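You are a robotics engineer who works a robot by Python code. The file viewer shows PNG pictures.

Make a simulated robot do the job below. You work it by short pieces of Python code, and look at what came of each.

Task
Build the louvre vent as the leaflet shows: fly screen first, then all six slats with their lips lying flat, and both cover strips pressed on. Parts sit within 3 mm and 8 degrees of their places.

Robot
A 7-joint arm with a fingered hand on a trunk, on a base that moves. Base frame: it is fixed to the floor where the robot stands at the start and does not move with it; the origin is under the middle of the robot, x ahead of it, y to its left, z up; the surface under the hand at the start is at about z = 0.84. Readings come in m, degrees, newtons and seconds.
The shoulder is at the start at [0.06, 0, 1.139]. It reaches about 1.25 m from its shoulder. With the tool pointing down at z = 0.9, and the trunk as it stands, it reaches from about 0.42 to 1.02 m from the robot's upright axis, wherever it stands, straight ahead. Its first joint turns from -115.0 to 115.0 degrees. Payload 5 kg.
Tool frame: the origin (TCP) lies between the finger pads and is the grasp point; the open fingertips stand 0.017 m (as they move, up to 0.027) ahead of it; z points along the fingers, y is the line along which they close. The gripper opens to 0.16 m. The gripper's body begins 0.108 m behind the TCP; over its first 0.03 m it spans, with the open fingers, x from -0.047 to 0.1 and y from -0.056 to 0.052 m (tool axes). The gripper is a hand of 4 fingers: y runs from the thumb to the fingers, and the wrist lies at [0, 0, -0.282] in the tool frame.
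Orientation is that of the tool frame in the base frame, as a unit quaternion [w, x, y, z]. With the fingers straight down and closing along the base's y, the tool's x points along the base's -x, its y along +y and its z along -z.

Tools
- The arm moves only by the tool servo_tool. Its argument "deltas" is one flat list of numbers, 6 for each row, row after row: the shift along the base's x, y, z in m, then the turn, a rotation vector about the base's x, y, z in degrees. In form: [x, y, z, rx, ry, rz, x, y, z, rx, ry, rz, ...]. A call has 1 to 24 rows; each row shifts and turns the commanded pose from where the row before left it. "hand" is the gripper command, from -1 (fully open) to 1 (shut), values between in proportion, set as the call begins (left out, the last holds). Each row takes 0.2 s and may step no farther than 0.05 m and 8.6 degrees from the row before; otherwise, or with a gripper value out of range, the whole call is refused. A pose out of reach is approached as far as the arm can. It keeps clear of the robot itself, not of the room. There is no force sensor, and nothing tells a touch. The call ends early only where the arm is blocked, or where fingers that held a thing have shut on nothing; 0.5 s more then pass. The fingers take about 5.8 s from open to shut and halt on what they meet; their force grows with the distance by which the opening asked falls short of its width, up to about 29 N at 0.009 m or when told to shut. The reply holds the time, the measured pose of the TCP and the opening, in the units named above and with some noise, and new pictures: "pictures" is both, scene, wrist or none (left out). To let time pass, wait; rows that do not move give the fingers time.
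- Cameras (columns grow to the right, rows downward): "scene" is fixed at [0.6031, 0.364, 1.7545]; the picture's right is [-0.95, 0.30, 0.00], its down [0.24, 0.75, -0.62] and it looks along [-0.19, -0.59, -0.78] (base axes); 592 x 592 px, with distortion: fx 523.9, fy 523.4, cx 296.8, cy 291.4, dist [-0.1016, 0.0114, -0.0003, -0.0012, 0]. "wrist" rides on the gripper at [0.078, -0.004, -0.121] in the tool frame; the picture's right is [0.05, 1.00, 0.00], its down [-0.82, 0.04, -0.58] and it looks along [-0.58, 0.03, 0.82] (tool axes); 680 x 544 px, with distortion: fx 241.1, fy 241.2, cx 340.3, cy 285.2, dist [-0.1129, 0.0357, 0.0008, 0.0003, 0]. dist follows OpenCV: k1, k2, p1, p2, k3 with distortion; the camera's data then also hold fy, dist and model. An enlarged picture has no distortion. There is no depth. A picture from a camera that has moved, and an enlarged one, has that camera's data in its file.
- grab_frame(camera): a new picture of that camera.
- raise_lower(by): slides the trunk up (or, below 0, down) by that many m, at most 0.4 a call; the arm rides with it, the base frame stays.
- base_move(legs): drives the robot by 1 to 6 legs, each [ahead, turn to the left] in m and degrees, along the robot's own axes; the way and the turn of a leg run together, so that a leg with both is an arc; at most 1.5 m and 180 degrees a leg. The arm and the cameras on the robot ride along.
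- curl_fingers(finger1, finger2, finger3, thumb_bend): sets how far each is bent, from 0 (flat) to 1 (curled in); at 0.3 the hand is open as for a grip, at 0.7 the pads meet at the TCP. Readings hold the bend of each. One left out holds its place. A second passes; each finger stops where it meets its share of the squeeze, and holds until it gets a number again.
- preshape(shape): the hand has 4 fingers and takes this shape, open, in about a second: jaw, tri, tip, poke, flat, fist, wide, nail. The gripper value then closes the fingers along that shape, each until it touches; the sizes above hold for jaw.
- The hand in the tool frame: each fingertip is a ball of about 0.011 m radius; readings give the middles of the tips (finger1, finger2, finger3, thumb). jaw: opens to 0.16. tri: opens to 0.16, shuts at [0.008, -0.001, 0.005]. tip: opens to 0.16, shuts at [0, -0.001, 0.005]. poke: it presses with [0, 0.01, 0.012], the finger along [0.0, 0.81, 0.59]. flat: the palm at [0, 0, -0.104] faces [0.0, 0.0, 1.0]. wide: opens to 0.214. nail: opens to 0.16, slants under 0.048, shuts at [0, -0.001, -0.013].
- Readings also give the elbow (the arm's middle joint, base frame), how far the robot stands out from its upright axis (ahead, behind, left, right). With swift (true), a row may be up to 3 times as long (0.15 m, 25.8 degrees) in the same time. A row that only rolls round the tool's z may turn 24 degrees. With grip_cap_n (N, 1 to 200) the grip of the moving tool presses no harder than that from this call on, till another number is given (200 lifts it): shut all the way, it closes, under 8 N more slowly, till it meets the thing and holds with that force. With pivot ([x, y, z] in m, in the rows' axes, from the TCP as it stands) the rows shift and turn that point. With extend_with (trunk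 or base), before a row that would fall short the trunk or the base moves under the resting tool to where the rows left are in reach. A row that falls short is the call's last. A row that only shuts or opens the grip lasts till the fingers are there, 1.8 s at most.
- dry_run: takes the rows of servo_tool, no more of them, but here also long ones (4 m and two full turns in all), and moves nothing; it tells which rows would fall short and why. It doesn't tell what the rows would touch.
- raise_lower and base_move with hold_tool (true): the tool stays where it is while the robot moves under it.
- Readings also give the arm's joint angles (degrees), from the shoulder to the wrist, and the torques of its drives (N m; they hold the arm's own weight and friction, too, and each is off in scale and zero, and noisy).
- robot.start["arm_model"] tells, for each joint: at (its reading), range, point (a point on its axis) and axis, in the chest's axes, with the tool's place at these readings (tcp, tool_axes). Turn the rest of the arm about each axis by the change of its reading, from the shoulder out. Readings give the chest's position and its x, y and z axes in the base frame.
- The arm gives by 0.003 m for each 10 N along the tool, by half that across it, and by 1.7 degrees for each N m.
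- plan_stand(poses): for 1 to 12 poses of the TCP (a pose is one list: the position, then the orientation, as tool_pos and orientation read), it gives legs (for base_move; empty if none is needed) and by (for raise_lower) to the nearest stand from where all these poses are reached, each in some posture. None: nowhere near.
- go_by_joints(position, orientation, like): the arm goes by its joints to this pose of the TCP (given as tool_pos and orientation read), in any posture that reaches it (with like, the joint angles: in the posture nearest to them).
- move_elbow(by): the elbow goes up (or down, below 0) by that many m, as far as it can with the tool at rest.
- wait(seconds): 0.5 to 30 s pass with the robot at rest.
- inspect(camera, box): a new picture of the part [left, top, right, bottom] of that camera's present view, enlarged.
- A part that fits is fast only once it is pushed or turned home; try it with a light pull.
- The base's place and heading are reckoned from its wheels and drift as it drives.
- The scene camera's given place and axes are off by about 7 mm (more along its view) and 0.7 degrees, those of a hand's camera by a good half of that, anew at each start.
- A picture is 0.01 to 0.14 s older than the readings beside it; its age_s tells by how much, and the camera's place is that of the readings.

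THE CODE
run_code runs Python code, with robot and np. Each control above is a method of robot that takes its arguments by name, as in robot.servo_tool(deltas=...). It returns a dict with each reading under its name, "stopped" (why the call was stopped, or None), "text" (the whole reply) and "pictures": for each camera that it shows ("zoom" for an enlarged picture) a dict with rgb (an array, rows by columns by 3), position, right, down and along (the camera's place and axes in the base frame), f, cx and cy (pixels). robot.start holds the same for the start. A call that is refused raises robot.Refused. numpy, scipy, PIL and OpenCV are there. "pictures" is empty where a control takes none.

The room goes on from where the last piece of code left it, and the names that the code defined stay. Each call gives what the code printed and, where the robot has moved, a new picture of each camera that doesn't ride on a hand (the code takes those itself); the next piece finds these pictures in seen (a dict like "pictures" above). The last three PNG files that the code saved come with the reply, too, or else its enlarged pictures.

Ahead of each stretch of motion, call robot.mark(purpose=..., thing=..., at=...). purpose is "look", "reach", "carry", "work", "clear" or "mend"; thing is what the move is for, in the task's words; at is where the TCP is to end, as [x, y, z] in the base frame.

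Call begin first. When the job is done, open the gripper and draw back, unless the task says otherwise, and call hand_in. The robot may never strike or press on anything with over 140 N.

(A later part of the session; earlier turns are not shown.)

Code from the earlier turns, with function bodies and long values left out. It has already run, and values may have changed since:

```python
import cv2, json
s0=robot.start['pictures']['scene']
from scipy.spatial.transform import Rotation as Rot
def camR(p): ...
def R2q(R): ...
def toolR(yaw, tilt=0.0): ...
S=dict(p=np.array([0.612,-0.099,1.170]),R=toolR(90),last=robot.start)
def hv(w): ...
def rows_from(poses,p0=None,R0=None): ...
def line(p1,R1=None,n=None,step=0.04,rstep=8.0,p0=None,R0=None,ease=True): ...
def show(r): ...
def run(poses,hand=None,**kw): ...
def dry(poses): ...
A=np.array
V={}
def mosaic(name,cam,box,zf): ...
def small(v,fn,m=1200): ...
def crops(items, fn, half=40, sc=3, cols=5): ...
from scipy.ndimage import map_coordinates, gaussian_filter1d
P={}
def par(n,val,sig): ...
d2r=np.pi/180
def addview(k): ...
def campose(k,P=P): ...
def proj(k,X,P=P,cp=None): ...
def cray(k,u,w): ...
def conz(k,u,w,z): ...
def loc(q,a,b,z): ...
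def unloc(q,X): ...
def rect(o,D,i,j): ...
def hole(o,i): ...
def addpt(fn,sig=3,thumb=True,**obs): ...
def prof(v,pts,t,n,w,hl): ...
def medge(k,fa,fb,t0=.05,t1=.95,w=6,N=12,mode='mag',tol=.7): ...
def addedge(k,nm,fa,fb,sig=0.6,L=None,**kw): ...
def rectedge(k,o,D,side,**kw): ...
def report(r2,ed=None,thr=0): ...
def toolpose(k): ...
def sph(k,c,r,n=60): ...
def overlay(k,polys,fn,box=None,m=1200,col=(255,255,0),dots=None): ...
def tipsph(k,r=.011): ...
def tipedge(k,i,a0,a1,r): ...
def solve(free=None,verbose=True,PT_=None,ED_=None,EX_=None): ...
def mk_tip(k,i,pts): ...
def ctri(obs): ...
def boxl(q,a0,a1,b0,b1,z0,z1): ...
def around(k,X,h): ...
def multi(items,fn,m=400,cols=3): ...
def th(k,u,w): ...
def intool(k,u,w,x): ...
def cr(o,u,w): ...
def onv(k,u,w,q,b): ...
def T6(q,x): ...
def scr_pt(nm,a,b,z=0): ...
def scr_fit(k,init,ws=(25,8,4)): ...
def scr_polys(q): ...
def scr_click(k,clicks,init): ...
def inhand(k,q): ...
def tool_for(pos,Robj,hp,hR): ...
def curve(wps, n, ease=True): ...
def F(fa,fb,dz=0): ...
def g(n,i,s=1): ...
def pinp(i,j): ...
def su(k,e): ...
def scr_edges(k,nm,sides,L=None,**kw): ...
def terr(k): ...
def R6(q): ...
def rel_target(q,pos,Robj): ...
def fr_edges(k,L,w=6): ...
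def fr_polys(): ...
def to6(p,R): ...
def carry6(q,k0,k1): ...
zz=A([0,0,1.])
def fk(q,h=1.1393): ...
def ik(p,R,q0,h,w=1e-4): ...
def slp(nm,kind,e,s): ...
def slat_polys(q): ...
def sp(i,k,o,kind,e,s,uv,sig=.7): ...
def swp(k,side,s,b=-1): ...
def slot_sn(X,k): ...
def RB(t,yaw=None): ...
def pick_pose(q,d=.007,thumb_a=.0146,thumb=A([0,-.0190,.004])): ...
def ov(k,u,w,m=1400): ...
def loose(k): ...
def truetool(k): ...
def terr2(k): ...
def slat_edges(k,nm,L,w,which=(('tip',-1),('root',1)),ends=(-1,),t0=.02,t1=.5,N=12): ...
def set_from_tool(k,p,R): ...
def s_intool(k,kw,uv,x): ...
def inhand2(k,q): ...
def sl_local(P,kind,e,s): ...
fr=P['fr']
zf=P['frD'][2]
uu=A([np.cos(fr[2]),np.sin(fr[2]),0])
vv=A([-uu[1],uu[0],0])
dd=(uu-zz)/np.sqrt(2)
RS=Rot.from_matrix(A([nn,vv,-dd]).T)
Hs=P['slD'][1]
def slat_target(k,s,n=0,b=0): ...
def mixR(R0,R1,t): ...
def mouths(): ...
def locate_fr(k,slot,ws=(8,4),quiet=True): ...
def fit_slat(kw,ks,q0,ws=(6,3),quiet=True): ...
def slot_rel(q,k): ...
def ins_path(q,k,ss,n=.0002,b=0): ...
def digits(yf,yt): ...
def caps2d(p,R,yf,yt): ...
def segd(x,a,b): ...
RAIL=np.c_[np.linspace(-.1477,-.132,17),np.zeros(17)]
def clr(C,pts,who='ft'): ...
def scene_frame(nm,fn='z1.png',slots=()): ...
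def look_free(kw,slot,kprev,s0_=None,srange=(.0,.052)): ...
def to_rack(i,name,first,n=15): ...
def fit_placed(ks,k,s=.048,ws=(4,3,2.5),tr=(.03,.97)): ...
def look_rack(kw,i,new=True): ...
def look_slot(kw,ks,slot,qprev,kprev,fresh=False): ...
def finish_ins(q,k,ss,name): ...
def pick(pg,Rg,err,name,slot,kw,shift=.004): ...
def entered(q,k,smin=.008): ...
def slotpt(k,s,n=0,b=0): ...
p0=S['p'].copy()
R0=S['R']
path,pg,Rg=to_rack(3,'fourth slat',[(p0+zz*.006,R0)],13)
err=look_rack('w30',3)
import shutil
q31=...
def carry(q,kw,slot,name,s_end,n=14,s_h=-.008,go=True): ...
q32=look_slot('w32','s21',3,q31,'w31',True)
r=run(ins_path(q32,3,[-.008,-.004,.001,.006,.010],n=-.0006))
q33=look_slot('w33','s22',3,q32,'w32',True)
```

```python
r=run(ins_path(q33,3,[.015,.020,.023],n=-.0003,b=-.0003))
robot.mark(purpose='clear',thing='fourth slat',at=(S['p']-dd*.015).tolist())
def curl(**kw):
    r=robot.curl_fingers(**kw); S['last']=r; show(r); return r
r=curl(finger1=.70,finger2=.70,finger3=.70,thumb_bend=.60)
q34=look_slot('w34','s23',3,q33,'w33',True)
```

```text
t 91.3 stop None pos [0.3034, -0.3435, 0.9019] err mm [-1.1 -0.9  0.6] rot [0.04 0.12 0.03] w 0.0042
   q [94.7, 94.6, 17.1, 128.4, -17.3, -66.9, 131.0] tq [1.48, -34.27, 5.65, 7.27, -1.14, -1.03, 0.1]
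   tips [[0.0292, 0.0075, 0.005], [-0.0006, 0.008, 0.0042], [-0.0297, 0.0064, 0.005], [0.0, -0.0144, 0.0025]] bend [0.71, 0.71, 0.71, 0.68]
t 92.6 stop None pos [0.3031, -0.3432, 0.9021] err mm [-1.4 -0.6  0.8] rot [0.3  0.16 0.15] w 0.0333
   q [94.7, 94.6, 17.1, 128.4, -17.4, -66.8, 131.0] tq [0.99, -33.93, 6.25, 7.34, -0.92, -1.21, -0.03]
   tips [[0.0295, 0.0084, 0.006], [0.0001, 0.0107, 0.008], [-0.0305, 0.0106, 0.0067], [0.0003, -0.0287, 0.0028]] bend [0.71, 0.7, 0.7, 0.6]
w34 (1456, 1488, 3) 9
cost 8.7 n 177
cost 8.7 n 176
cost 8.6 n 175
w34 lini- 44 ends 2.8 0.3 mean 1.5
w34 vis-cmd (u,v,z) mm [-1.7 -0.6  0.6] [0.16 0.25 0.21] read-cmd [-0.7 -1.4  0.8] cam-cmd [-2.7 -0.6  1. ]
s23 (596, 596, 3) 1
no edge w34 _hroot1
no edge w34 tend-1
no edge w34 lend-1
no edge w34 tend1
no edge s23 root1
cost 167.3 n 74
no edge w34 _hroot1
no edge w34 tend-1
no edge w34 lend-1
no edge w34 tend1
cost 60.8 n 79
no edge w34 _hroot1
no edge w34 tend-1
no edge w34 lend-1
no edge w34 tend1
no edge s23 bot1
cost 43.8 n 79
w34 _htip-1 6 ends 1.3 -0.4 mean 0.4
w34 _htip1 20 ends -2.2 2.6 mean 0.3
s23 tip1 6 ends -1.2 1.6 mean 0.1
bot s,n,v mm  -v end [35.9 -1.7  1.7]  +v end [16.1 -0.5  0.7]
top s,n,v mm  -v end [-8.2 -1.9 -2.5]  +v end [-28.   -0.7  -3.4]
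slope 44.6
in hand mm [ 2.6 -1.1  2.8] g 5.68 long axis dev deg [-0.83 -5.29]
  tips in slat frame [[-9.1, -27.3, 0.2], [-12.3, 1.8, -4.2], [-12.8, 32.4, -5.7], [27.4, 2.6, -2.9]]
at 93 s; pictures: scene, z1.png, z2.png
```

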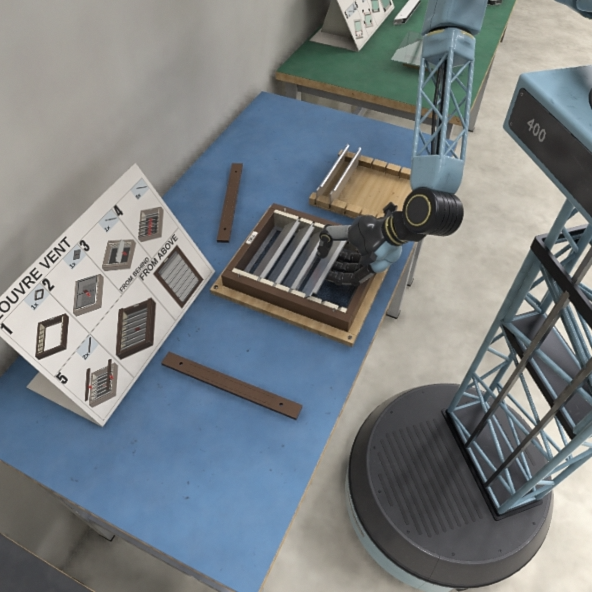

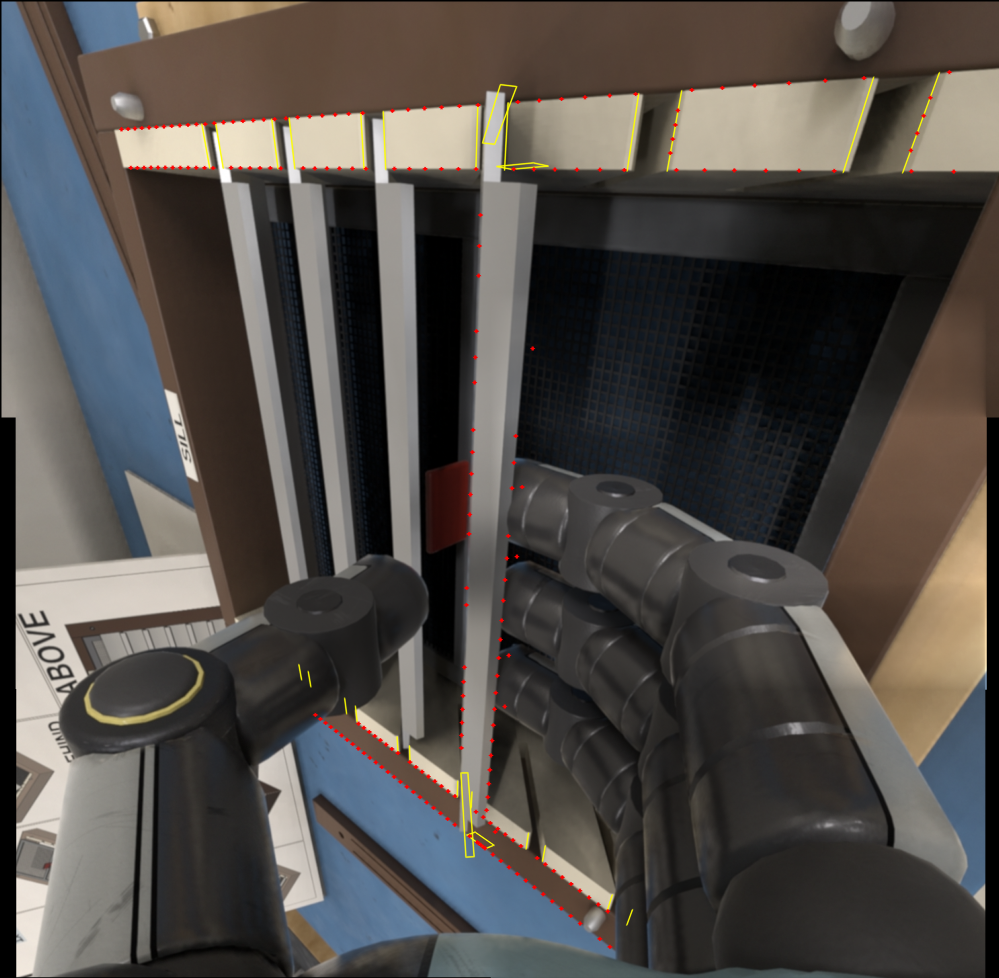

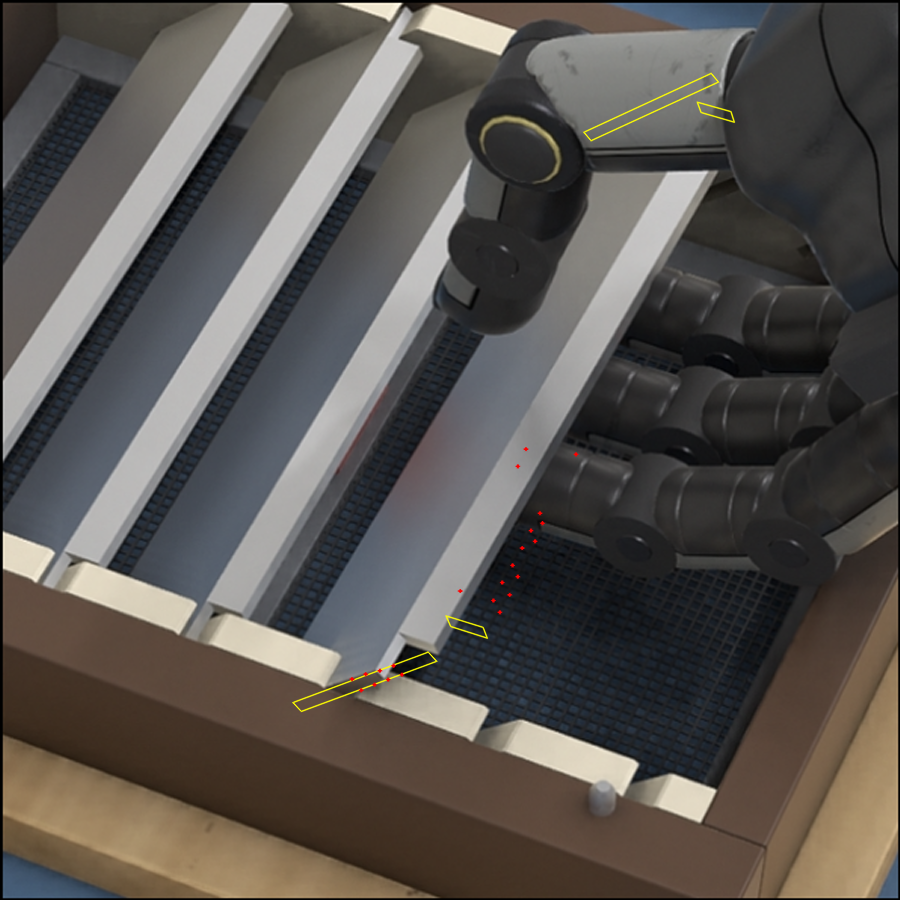

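```python
def gradimg(k):
    v=V[k]
    if 'grad' not in v:
        I=cv2.GaussianBlur(cv2.cvtColor(v['rgb'],cv2.COLOR_RGB2GRAY).astype(np.float32),(0,0),1.5); v['grad']=cv2.Sobel(I,cv2.CV_32F,1,0)
    return v['grad']
def search_slat(kw,ks,k,ss=np.arange(0,.0501,.001),ts=np.arange(-14,9,1.),ns=(-.0005,.0005,.0015,-.0015)):
    best=(-1,); cps={x:campose(x) for x in (kw,ks)}
    base={x:[A([sl_local(P,kind,-1,sd)*(1-t)+sl_local(P,kind,1,sd)*t for t in (np.linspace(.03,.45,14) if x==kw else np.linspace(.68,.97,14))]) for kind,sd in (('tip',-1),('tip',1),('root',1),('bot',1))] for x in (kw,ks)}
    for t in ts:
        R=RS*Rot.from_rotvec([0,t*d2r,0]); c=R.apply([0,0,1]); B={x:R.apply(np.concatenate(base[x])) for x in base}
        for s in ss:
            for n in ns:
                p=slotpt(k,.004,n)+c*(Hs-s+.004); sc=0
                for x in (kw,ks):
                    U=proj(x,B[x]+p,P,cps[x]); gx=map_coordinates(gradimg(x),[U[:,1],U[:,0]],order=1).reshape(4,-1); sc+=np.sqrt(np.abs(gx.mean(1))).sum()
                if sc>best[0]: best=(sc,p,R,s,t,n)
    print('search',best[0].round(1),best[3:]); q,L=fit_slat(kw,ks,to6(best[1],best[2]),ws=(6,4,3)); slot_rel(q,k); inhand2(kw,q)
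    overlay(kw,slat_polys(q)[:4],'z1.png',m=1000,box=(450,0,1100,1400),dots=np.concatenate([e[3] for e in L if e[0]==kw]))
    overlay(ks,slat_polys(q)[:4],'z2.png',m=900,dots=np.concatenate([e[3] for e in L if e[0]==ks])); return q
q34=search_slat('w34','s23',3)
```

```text
search 66.4 (np.float64(0.03), np.float64(3.0), -0.0005)
cost 41.4 n 168
cost 31.2 n 163
cost 22.0 n 171
w34 _hroot1 25 ends 1.1 0.9 mean 1.3
bot s,n,v mm  -v end [22.5 -0.9 -0.9]  +v end [30.1 -1.1 -1.1]
top s,n,v mm  -v end [-21.7   1.4   0.6]  +v end [-14.1   1.2   0.5]
slope 47.9
in hand mm [-0.9 -3.8  2.8] g 2.25 long axis dev deg [-1.13  2.06]
  tips in slat frame [[-11.8, -30.5, -3.9], [-14.7, -1.1, -4.7], [-15.1, 29.4, -2.3], [24.9, -0.7, -1.1]]
at 93 s; pictures: z1.png, z2.png
```

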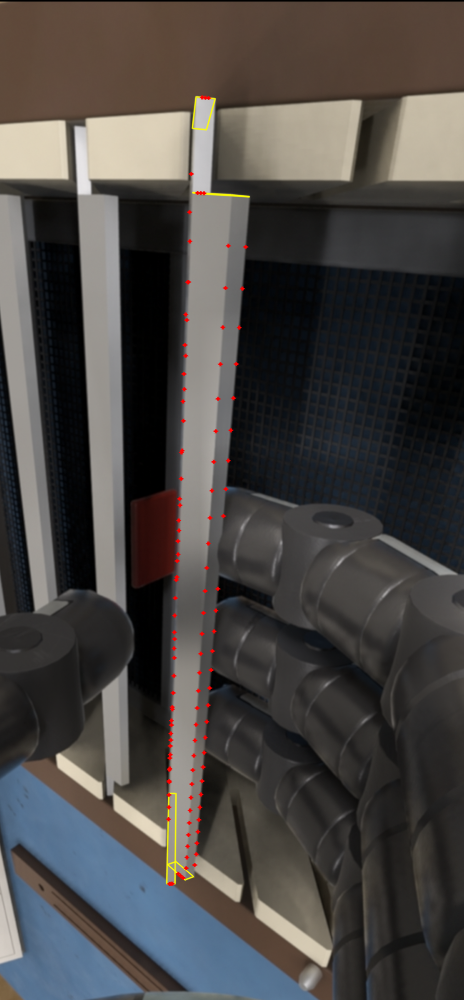

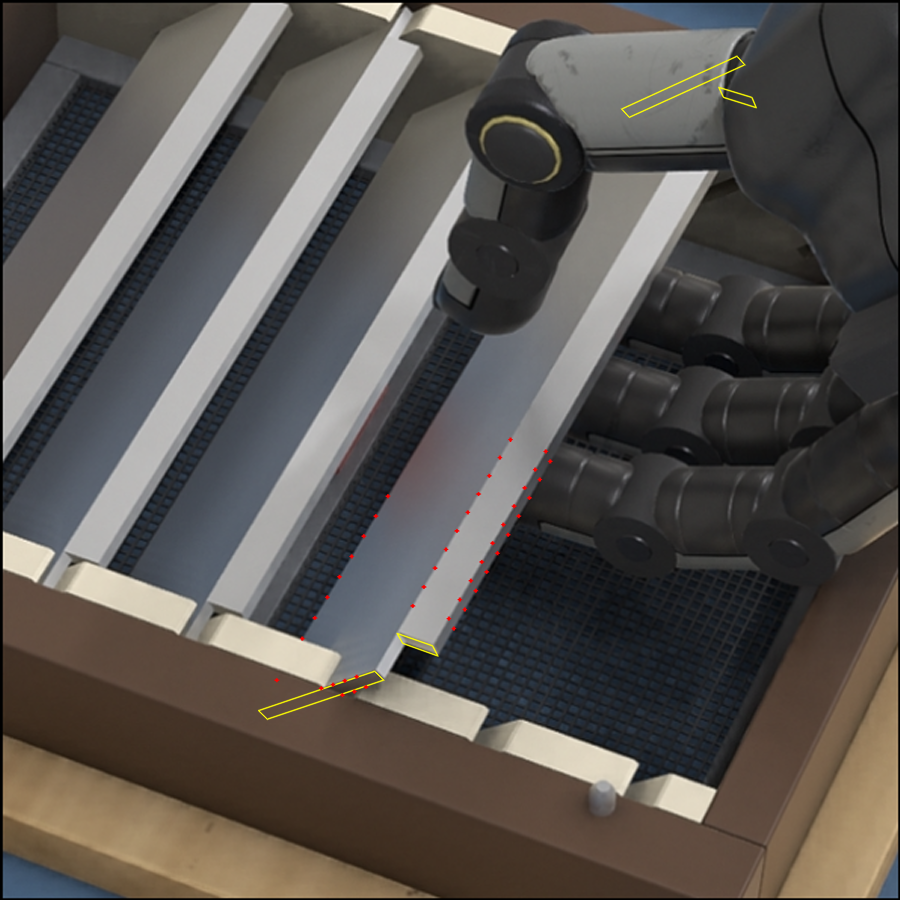

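```python
def roll(piv,steps,p0=None,R0=None):
    p0=S['p'] if p0 is None else p0; R0=S['R'] if R0 is None else R0; out=[]
    for ang,du,dz in steps:
        Q=Rot.from_rotvec(vv*ang*d2r); out.append((piv+Q.apply(p0-piv)+uu*du+zz*dz,Q*R0))
    return out
def check(path,kw,yf,yt):
    e=truetool(kw)[0]-V[kw]['cp']
    for p,R in path:
        C=caps2d(p+e,R,yf,yt); nail=(p+e+R.apply([0,yt-.004,.021]))[2]-zf; fn=unloc(fr,p+e+R.apply([0,yf-.001,.020]))
        print('tilt %.0f'%np.degrees(np.arctan2(R.apply([0,0,1])@uu,-R.apply([0,0,1])[2])),'rail clr %.1f'%clr(C,RAIL),'finger',(C[0][1]*1e3).round(1),'fnail (%.0f,%.0f)'%(fn[0]*1e3,(fn[2]-zf)*1e3),'thumb',(C[3][1]*1e3).round(1),'tnail z %.0f'%(nail*1e3))
e=truetool('w34')[0]-S['p']; piv=T6(q34,sl_local(P,'tip',0,-1))-e; print(unloc(fr,piv+e)-[0,0,zf])
path=roll(piv,[(5,-.0005,-.001),(12,-.001,-.001),(19,-.002,0),(25,-.003,.001)])
check([(S['p'],S['R'])]+path,'w34',.010,-.029)
```

```text
[-0.0641  0.0008  0.012 ]
tilt 40 rail clr 5.4 finger [-63.4   2.2] fnail (-54,-8) thumb [-34.8  28.9] tnail z 18
tilt 35 rail clr 9.5 finger [-64.7   1.2] fnail (-56,-10) thumb [-33.9  25.2] tnail z 14
tilt 28 rail clr 16.9 finger [-66.4   1.3] fnail (-59,-11) thumb [-32.9  21.4] tnail z 8
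tilt 21 rail clr 22.5 finger [-68.6   2.5] fnail (-63,-10) thumb [-32.9  18.4] tnail z 4
tilt 15 rail clr 26.4 finger [-70.6   3.8] fnail (-66,-9) thumb [-33.4  15.9] tnail z 1
at 93 s; pictures: none, as the robot has not moved
```

```python
r=run(roll(piv,[(5,-.0005,-.001),(12,-.001,-.001),(18,-.002,0)]))
scene_frame('s24','z1.png'); fit_placed('s24',3,tr=(.55,.95))
```

```text
t 93.9 stop None pos [0.3024, -0.3398, 0.8994] err mm [-0.8  1.6 -0.4] rot [ 0.03 -0.19 -0.02] w 0.0348
   q [86.5, 85.7, 19.9, 128.0, 5.4, -49.6, 128.6] tq [0.32, -35.72, 5.65, 4.64, -0.41, -0.41, -0.03]
   tips [[0.0302, 0.0093, 0.0058], [0.0001, 0.0107, 0.008], [-0.0305, 0.0106, 0.0067], [-0.0009, -0.0296, 0.0028]] bend [0.71, 0.7, 0.7, 0.6]
s24 (758, 1089, 3) 4
cost 1.4 n 64
cost 1.4 n 64
cost 1.4 n 64
slat 3 s ends [47.6 47.6] n -0.4 res [0.1, 0.2, 0.3]
at 94 s; pictures: scene, z1.png
```

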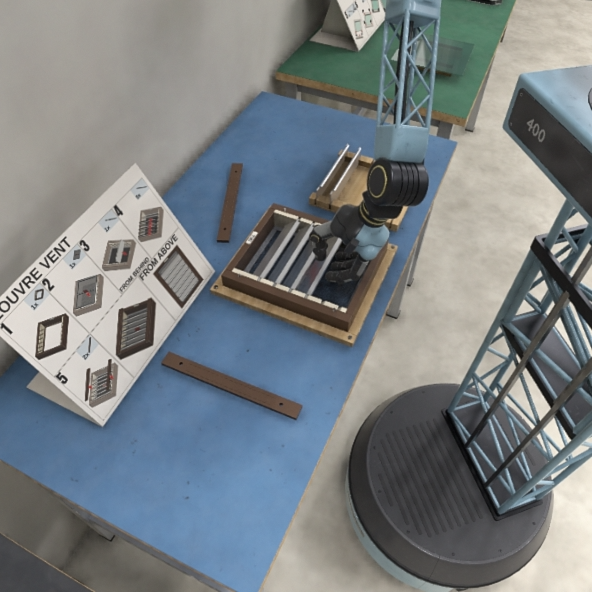

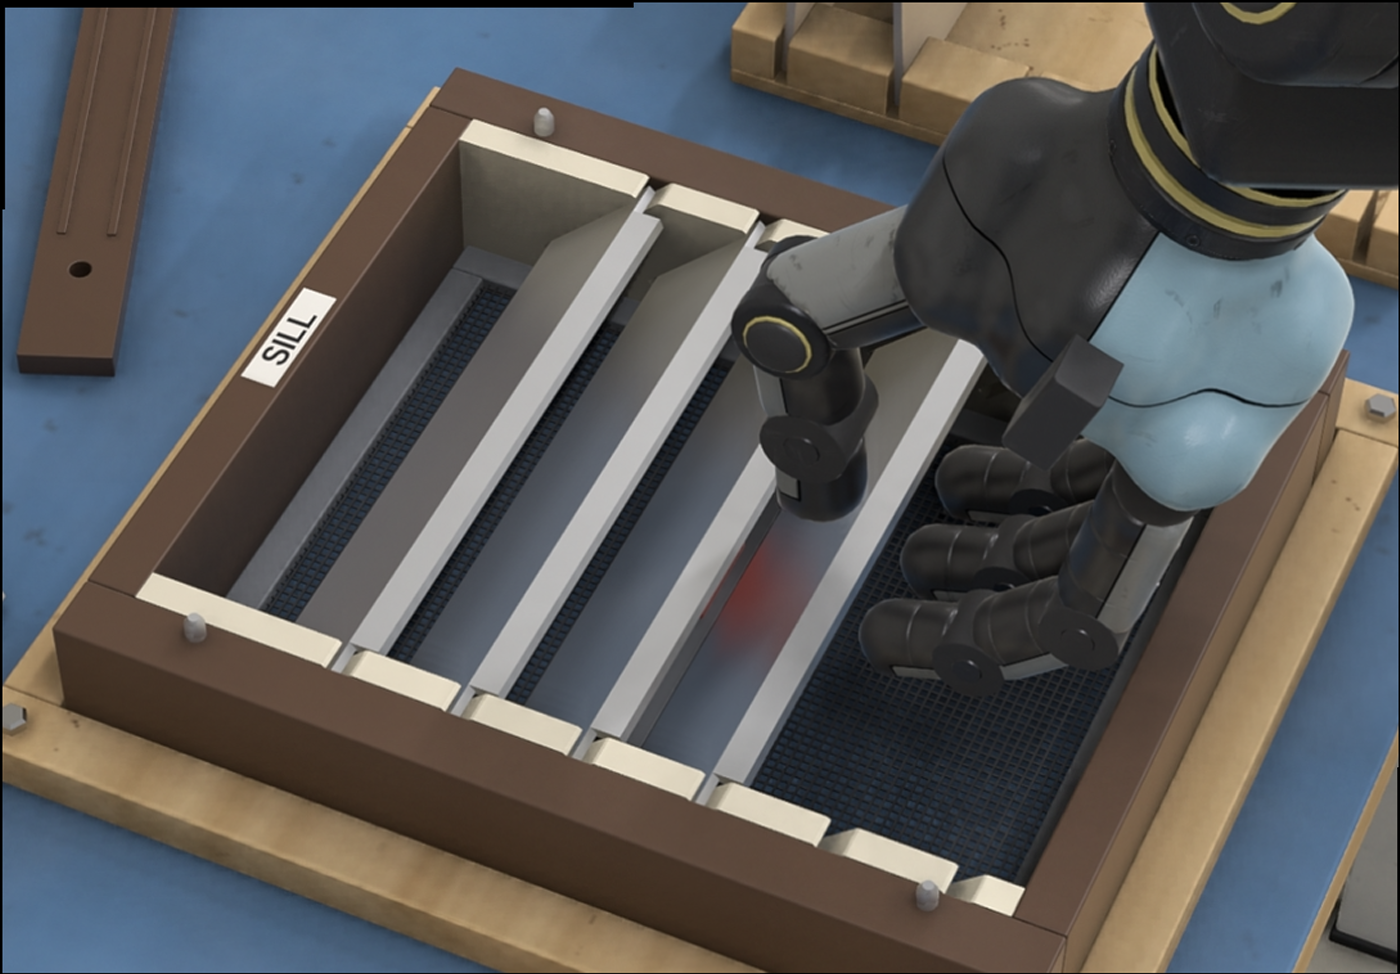

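```python
p0=S['p'].copy(); R0=S['R']
path,pg,Rg=to_rack(4,'fifth slat',[(p0+zz*.006,R0)],13)
robot.mark(purpose='reach',thing='fifth slat',at=pg.tolist())
r=run(path,hand=hv(.0135))
err=look_rack('w35',4)
```

```text
max row 0.0335 2.66
t 97.2 stop None pos [0.1579, -0.64, 0.9172] err mm [ 0.3 -0.4  0.4] rot [ 0.11 -0.3  -0.09] w 0.0133
   q [72.7, 76.7, -9.9, 87.6, 20.5, 21.0, 126.6] tq [0.36, -47.09, -3.86, -7.0, 0.03, 0.06, 0.04]
   tips [[0.0299, 0.0179, 0.006], [-0.0002, 0.0171, 0.006], [-0.03, 0.0187, 0.0059], [0.0003, -0.0183, 0.004]] bend [0.67, 0.67, 0.66, 0.67]
w35 (1466, 1483, 3) 9
cost 1.7 n 62
cost 1.4 n 61
cost 3.1 n 73
w35 vis-cmd (u,v,z) mm [ 1.5 -1.1  0.4] [ 0.32  0.01 -0.08] read-cmd [ 0.5 -0.1  0.4] cam-cmd [-0.1 -0.9  0.6]
at 97 s; pictures: scene, z1.png
```

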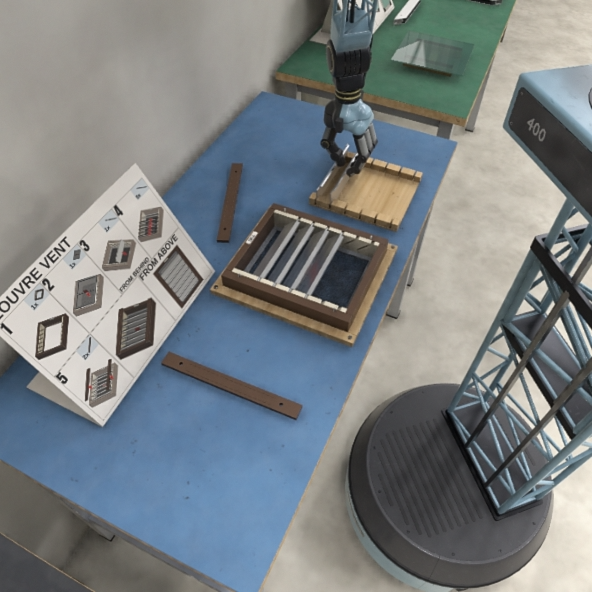

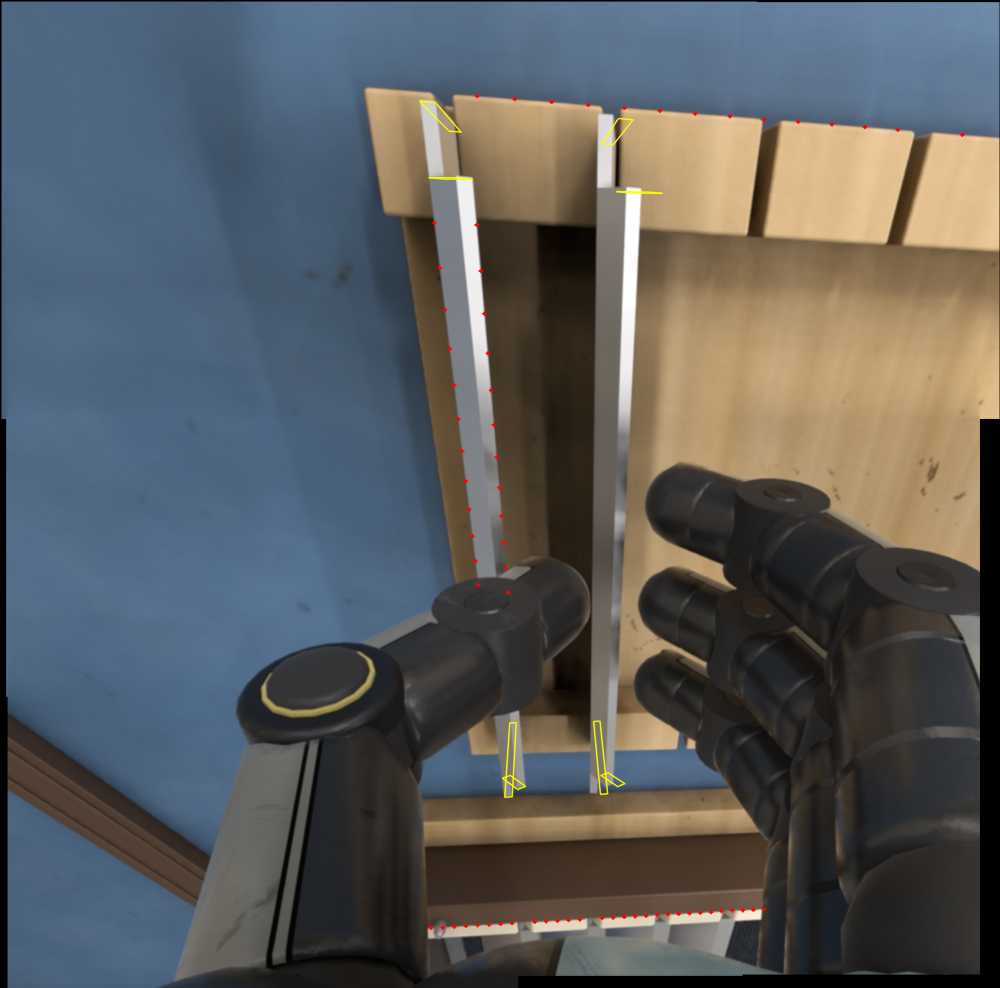

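```python
q36=pick(pg,Rg,err,'fifth slat',4,'w36'); shutil.copy('z1.png','z3.png')
hp,hR=inhand2('w36',q36)
if np.abs(hp-[0,-.001,-.0015]).max()<.002:
    r=carry(q36,'w36',4,'fifth slat',.013)
    q37=look_slot('w37','s25',4,q36,'w36',True)
```

```text
t 98.5 stop None pos [0.1537, -0.6364, 0.8902] err mm [ 0.3 -1.2  1.4] rot [-0.3  -0.23 -0.12] w 0.0136
   q [73.3, 79.2, -9.5, 86.3, 21.0, 19.4, 125.8] tq [0.54, -45.2, -3.15, -6.97, -0.01, -0.11, 0.03]
   tips [[0.0299, 0.0179, 0.006], [-0.0002, 0.0171, 0.006], [-0.03, 0.0187, 0.0059], [0.0005, -0.0178, 0.004]] bend [0.67, 0.67, 0.66, 0.67]
t 99.7 stop None pos [0.1554, -0.6383, 0.8893] err mm [-1.  -0.5  1.7] rot [-0.41 -0.28 -0.22] w 0.0048
   q [73.0, 79.4, -9.5, 86.0, 21.2, 19.4, 126.1] tq [-0.65, -44.91, -2.48, -5.74, 0.02, 0.4, 0.04]
   tips [[0.0301, 0.0088, 0.0048], [-0.0002, 0.0083, 0.0057], [-0.0301, 0.0093, 0.0051], [-0.0005, -0.0136, 0.002]] bend [0.71, 0.71, 0.71, 0.68]
t 101.2 stop None pos [0.1551, -0.6376, 0.9476] err mm [ 0.2 -1.1  0. ] rot [-0.08  0.12 -0.07] w 0.0038
   q [71.9, 73.2, -10.9, 91.0, 21.6, 21.3, 125.4] tq [0.45, -49.03, -4.31, -6.39, -0.05, 0.19, 0.04]
   tips [[0.0301, 0.0078, 0.0045], [0.0006, 0.0085, 0.0055], [-0.0302, 0.0086, 0.0051], [-0.0002, -0.0138, 0.0033]] bend [0.71, 0.71, 0.71, 0.68]
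w36 (1362, 776, 3) 3
cost 2.1 n 114
cost 2.0 n 122
cost 2.1 n 123
cost 2.0 n 123
in hand mm [-0.2 -1.5 -1.3] g 6.73 long axis dev deg [0.06 0.19]
  tips in slat frame [[-10.0, -30.3, -4.8], [-10.7, -0.7, -5.6], [-10.7, 30.1, -5.1], [11.7, 0.0, -6.0]]
in hand mm [-0.2 -1.5 -1.3] g 6.73 long axis dev deg [0.06 0.19]
  tips in slat frame [[-10.0, -30.3, -4.8], [-10.7, -0.7, -5.6], [-10.7, 30.1, -5.1], [11.7, 0.0, -6.0]]
in hand mm [-0.2 -1.5 -1.3] g 6.73 long axis dev deg [0.06 0.19]
  tips in slat frame [[-10.0, -30.3, -4.8], [-10.7, -0.7, -5.6], [-10.7, 30.1, -5.1], [11.7, 0.0, -6.0]]
dev [-0.1893  0.0558]
max row 0.0384 4.04
every row is in reach
fingertips at the last pose, as now bent (base frame): [[0.248, -0.334, 0.902], [0.269, -0.311, 0.901], [0.288, -0.288, 0.902], [0.28, -0.322, 0.917]]
low edge over frame mm [18. 23. 30. 32. 33. 33. 34. 34. 34. 33. 29. 22. 13.  5.]
t 104.4 stop None pos [0.2599, -0.3013, 0.9243] err mm [0.1 2.5 0.4] rot [0.25 0.11 0.1 ] w 0.003
   q [95.2, 93.6, 12.2, 134.8, -20.4, -71.9, 133.2] tq [0.64, -32.37, 3.95, 9.1, -1.02, -1.01, 0.01]
   tips [[0.0302, 0.0081, 0.0057], [0.0005, 0.0076, 0.0064], [-0.03, 0.0088, 0.0065], [-0.0002, -0.0138, 0.0033]] bend [0.71, 0.71, 0.71, 0.68]
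w37 (1456, 1488, 3) 9
cost 10.4 n 150
cost 10.6 n 154
cost 7.9 n 156
w37 lini- 42 ends 1.5 -0.2 mean 0.7
w37 lin+ 27 ends -0.7 -0.7 mean -0.8
w37 frfrD+v 27 ends 0.6 0.9 mean 0.8
w37 vis-cmd (u,v,z) mm [-1.3  1.   0.6] [0.1  0.35 0.05] read-cmd [-1.6  1.9  0.4] cam-cmd [-2.8  1.5 -0.1]
s25 (597, 597, 3) 1
cost 4.8 n 170
cost 4.9 n 171
cost 5.5 n 174
w37 _hroot1 26 ends 0.2 1.2 mean 0.5
bot s,n,v mm  -v end [-9.4  0.3  0.9]  +v end [-9.2 -0.9  0.9]
top s,n,v mm  -v end [-53.7   0.6   1. ]  +v end [-53.5  -0.6   1. ]
slope 45.4
in hand mm [-0.2 -1.7 -1.3] g 6.14 long axis dev deg [0.13 0.24]
  tips in slat frame [[-10.5, -30.4, -6.0], [-10.0, -0.7, -6.6], [-11.1, 29.8, -6.5], [11.6, -0.0, -5.8]]
at 104 s; pictures: scene, z3.png, z1.png, z2.png
```

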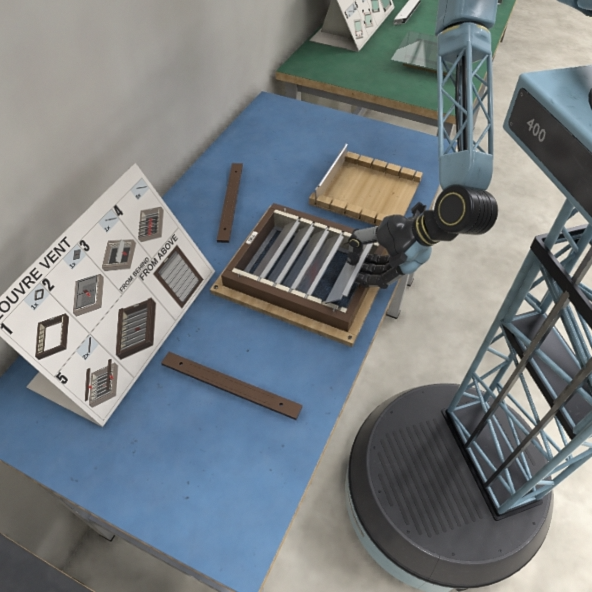

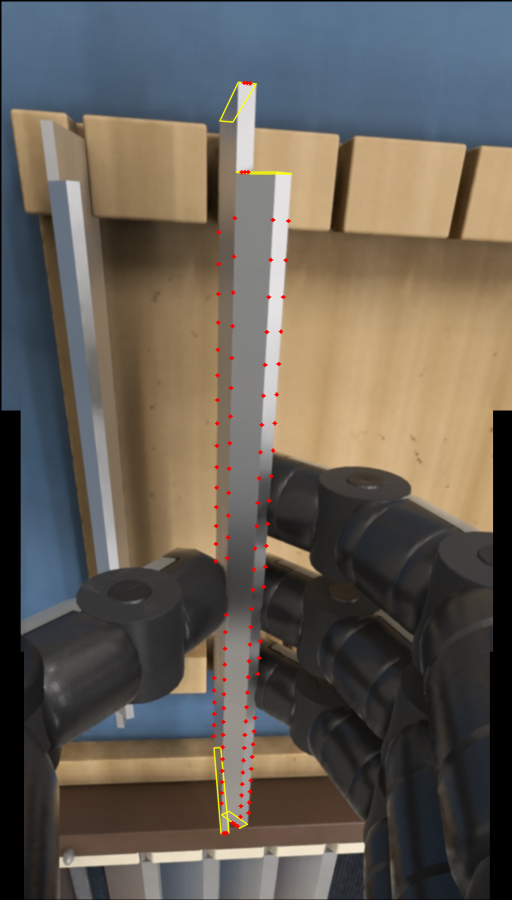

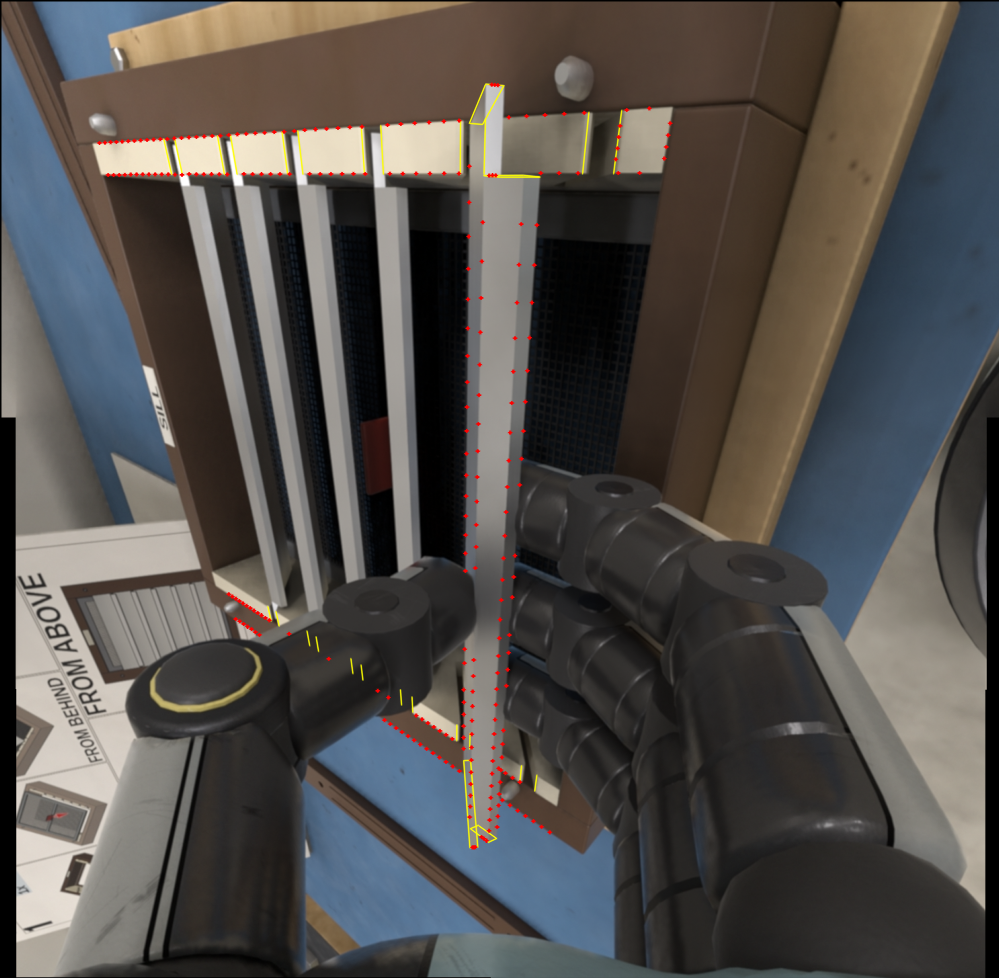

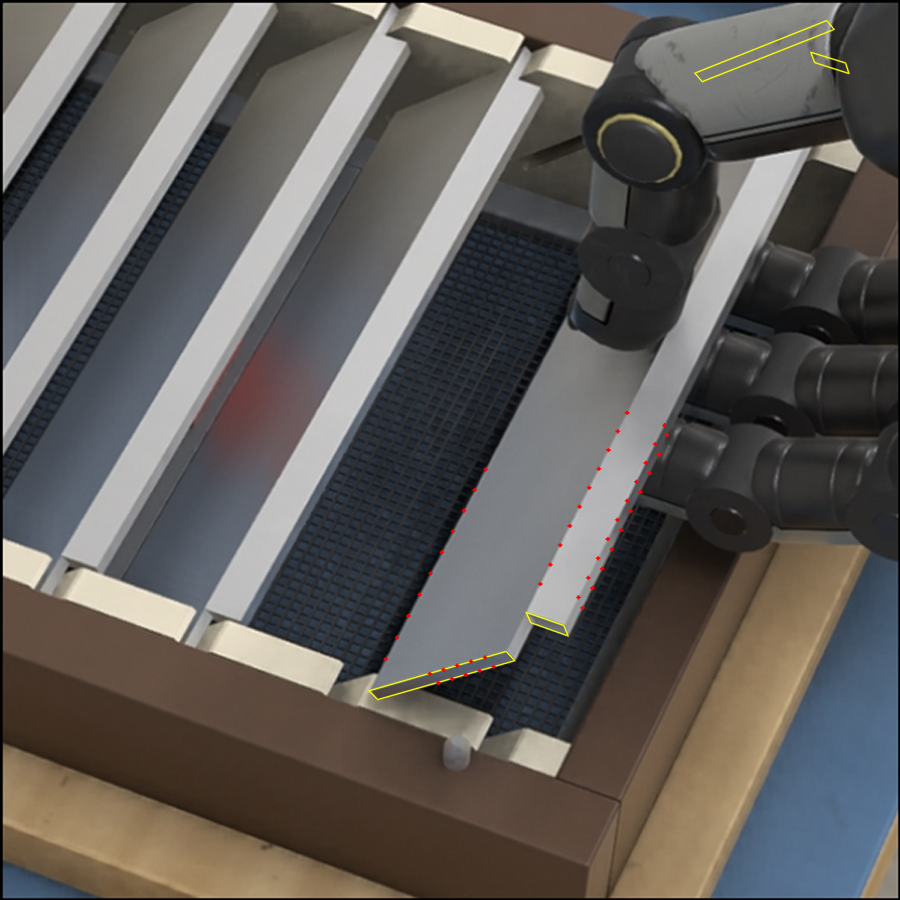

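```python
def slat_target2(k,s,t=0,n=0,b=0):
    R=RS*Rot.from_rotvec([0,t*d2r,0]); sp=min(.007,max(s,0)); return slotpt(k,sp,n,b)+R.apply([0,0,1])*(Hs-s+sp),R
def ins2(q,k,st,n=0,b=0):
    out=[]
    for s,t,x in st:
        p,R=slat_target2(k,s,t,n,b); pt_,Rt_=rel_target(q,p,R)
        c=pt_+Rt_.apply([0,-.002,.004]); Q=Rot.from_rotvec(vv*x*d2r); out.append((c+Q.apply(pt_-c),Q*Rt_))
    return out
path=ins2(q37,4,[(-.008,0,0),(-.004,0,0),(.001,1,0),(.006,2,0),(.010,3,0)],n=-.0004,b=.0004)
check(path+ins2(q37,4,[(.014,4,0),(.018,4,1),(.021,3.5,3),(.024,3,4)]),'w37',.0082,-.0138)
r=run(path)
q38=look_slot('w38','s26',4,q37,'w37',True)
```

```text
tilt 39 rail clr 13.4 finger [-120.6   25.1] fnail (-111,15) thumb [-104.6   40.3] tnail z 30
tilt 39 rail clr 10.6 finger [-117.8   22.2] fnail (-108,12) thumb [-101.8   37.5] tnail z 27
tilt 38 rail clr 8.1 finger [-113.9   19.3] fnail (-104,9) thumb [-97.7  34.2] tnail z 23
tilt 37 rail clr 5.6 finger [-110.    16.3] fnail (-101,6) thumb [-93.5  31. ] tnail z 20
tilt 36 rail clr 3.7 finger [-106.9   14. ] fnail (-98,3) thumb [-90.2  28.3] tnail z 17
tilt 35 rail clr 2.1 finger [-103.7   11.7] fnail (-95,1) thumb [-86.7  25.8] tnail z 14
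tilt 34 rail clr 0.6 finger [-101.2    8.9] fnail (-92,-2) thumb [-84.   22.6] tnail z 11
tilt 33 rail clr 0.0 finger [-99.6   6.7] fnail (-91,-5) thumb [-82.  20.] tnail z 8
tilt 32 rail clr -0.8 finger [-97.8   4.4] fnail (-89,-7) thumb [-80.1  17.5] tnail z 5
t 105.9 stop None pos [0.2698, -0.3141, 0.9127] err mm [-0.7 -0.1  1.3] rot [0.02 0.09 0.08] w 0.003
   q [93.7, 92.7, 13.9, 132.8, -16.6, -67.9, 133.5] tq [0.88, -33.19, 5.12, 8.2, -0.97, -0.98, -0.05]
   tips [[0.0301, 0.0068, 0.0062], [0.0008, 0.0082, 0.0057], [-0.0309, 0.0067, 0.0058], [-0.0002, -0.0138, 0.0033]] bend [0.71, 0.71, 0.71, 0.68]
w38 (1456, 1488, 3) 9
cost 6.4 n 156
cost 6.8 n 160
cost 6.5 n 160
w38 lini- 43 ends 1.6 0.1 mean 0.9
w38 lin+ 28 ends -0.8 -0.2 mean -0.7
w38 vis-cmd (u,v,z) mm [-0.7 -0.   1.2] [-0.08  0.24  0.22] read-cmd [-0.5 -0.6  1.3] cam-cmd [-2.2 -0.3  1.2]
s26 (597, 597, 3) 1
cost 15.9 n 170
cost 15.6 n 174
cost 15.1 n 175
w38 _hroot1 27 ends 0.6 1.3 mean 0.6
bot s,n,v mm  -v end [10.4  0.  -0.4]  +v end [ 9.4 -0.1 -0.4]
top s,n,v mm  -v end [-33.9   2.7  -0.6]  +v end [-34.8   2.6  -0.6]
slope 48.5
in hand mm [-0.2 -1.7 -1.4] g 5.48 long axis dev deg [-0.04 -0.04]
  tips in slat frame [[-9.2, -30.3, -6.8], [-10.6, -1.0, -6.2], [-9.1, 30.7, -6.4], [11.6, 0.0, -5.9]]
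at 106 s; pictures: scene, z1.png, z2.png
```

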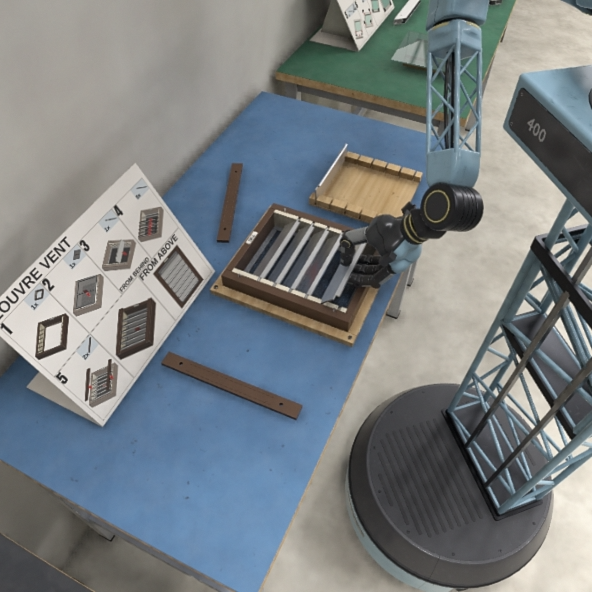

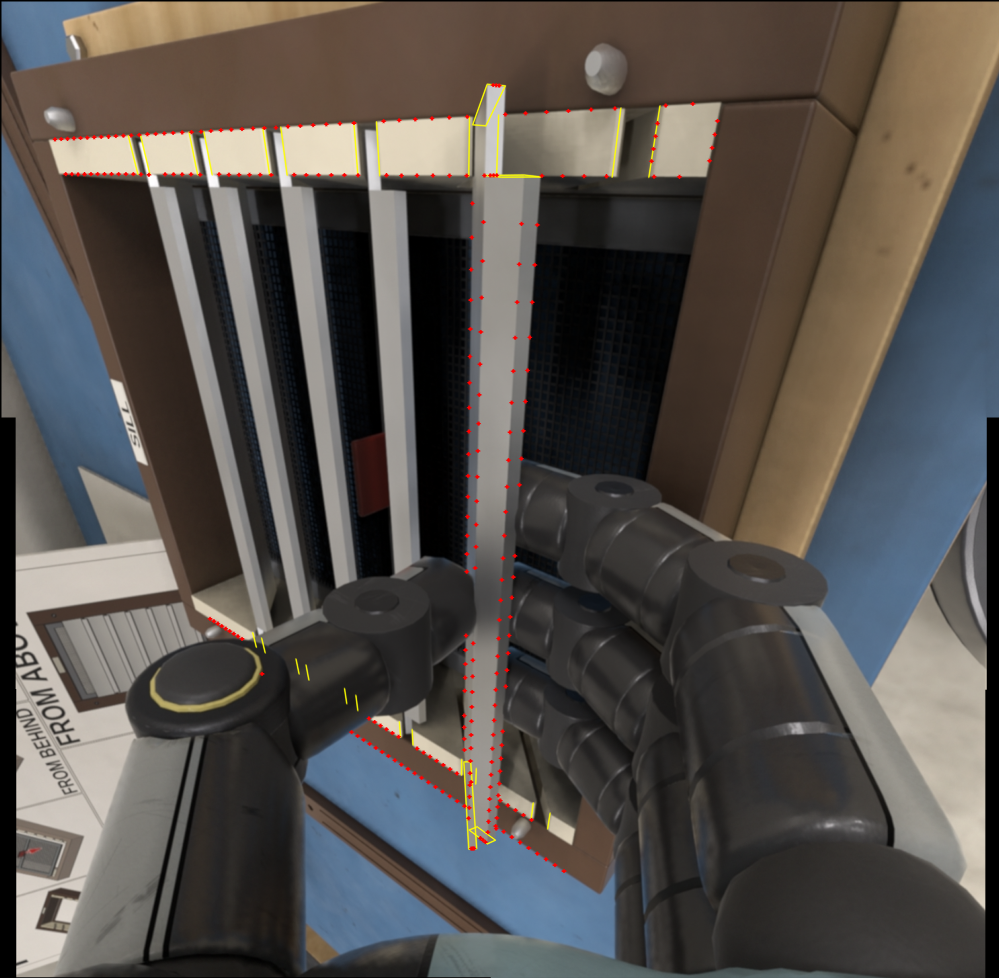

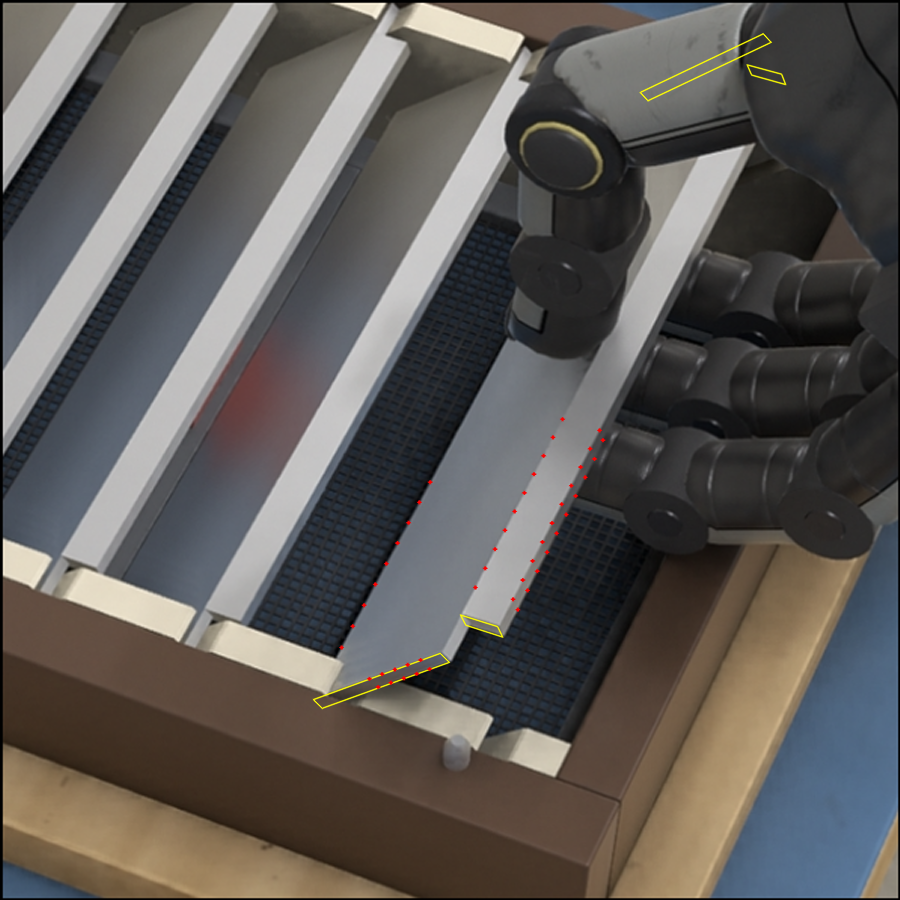

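```python
path=ins2(q38,4,[(.013,4,.5),(.016,4,1.5),(.018,4,2.5)],n=0,b=0); check(path,'w38',.0075,-.0138)
r=run(path)
robot.mark(purpose='clear',thing='fifth slat',at=(S['p']-dd*.005).tolist())
r=curl(finger1=.695,finger2=.695,finger3=.695,thumb_bend=.60)
def look_rel(kw,ks,slot,**kw_):
    mosaic(kw,'wrist',[150,40,530,420],3.5); addview(kw); loose(kw)
    set_from_tool(kw,(S['p']+A(S['last']['tool_pos'])+toolpose(kw)[0])/3-uu*.0003,mixR(S['R'],toolpose(kw)[1],.5))
    L1=locate_fr(kw,slot,ws=(10,6,4))
    c=cv2.projectPoints(((slotpt(slot,-.01,0,.05)-s0['position'])@camR(s0))[None],np.zeros(3),np.zeros(3),A([[s0['f'],0,s0['cx']],[0,s0['fy'],s0['cy']],[0,0,1]]),s0['dist'])[0].ravel()
    mosaic(ks,'scene',[c[0]-49,c[1]-55,c[0]+49,c[1]+43],6)
    return search_slat(kw,ks,slot,**kw_)
q39=look_rel('w39','s27',4)
```

```text
tilt 35 rail clr 3.1 finger [-103.7   12.9] fnail (-95,2) thumb [-87.2  26.5] tnail z 15
tilt 34 rail clr 2.0 finger [-101.9   10.8] fnail (-93,-1) thumb [-85.2  24.1] tnail z 12
tilt 33 rail clr 1.6 finger [-100.7    9.4] fnail (-92,-2) thumb [-83.7  22.4] tnail z 10
t 106.9 stop None pos [0.2747, -0.3172, 0.9062] err mm [-0.4 -0.   0.6] rot [ 0.02 -0.05 -0.03] w 0.003
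   q [92.4, 91.8, 15.0, 132.0, -12.7, -64.9, 133.5] tq [1.64, -33.34, 4.03, 7.46, -0.49, -0.52, -0.01]
   tips [[0.0301, 0.0068, 0.0062], [0.0008, 0.0082, 0.0057], [-0.0295, 0.008, 0.0046], [-0.0002, -0.0138, 0.0033]] bend [0.71, 0.71, 0.71, 0.68]
t 107.9 stop None pos [0.2764, -0.3189, 0.9076] err mm [ 1.3 -1.7  2. ] rot [0.06 0.12 0.05] w 0.0363
   q [92.2, 91.4, 15.2, 132.1, -12.2, -64.5, 133.5] tq [0.84, -27.77, -1.22, 8.74, 1.26, 1.22, -0.03]
   tips [[0.0309, 0.0121, 0.007], [-0.0007, 0.0121, 0.007], [-0.0303, 0.0117, 0.0066], [-0.0001, -0.0286, 0.0029]] bend [0.69, 0.69, 0.69, 0.6]
w39 (1456, 1488, 3) 9
no edge w39 le-
cost 3.6 n 167
no edge w39 le-
cost 8.3 n 156
no edge w39 le-
cost 7.5 n 157
w39 lini- 42 ends 2.0 0.4 mean 1.2
w39 vis-cmd (u,v,z) mm [-0.8 -1.   2.9] [0.13 0.2  0.02] read-cmd [ 2.1 -0.4  2. ] cam-cmd [ 0.  -1.3  2. ]
s27 (597, 597, 3) 1
search 58.3 (np.float64(0.024), np.float64(0.0), -0.0005)
no edge w39 tend-1
no edge w39 lend-1
no edge w39 tend1
no edge w39 lend1
cost 38.1 n 157
no edge w39 tend-1
no edge w39 lend-1
no edge w39 tend1
no edge w39 lend1
cost 29.9 n 158
no edge w39 tend-1
no edge w39 lend-1
no edge w39 tend1
no edge w39 lend1
cost 21.3 n 162
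w39 _htip-1 27 ends -1.0 -1.0 mean -1.2
w39 _hbot1 23 ends -0.6 1.8 mean 0.3
s27 bot1 8 ends -1.2 0.4 mean -0.3
bot s,n,v mm  -v end [23.  -0.3 -0.3]  +v end [25.1 -0.9 -0.3]
top s,n,v mm  -v end [-21.3  -0.4   0.2]  +v end [-19.2  -1.    0.2]
slope 44.8
in hand mm [-1.3  1.1  6.6] g 12.13 long axis dev deg [0.29 0.6 ]
  tips in slat frame [[-11.1, -32.2, 1.6], [-10.9, -0.6, 1.9], [-10.2, 29.0, 2.5], [29.8, -1.4, -2.6]]
at 108 s; pictures: scene, z1.png, z2.png
```

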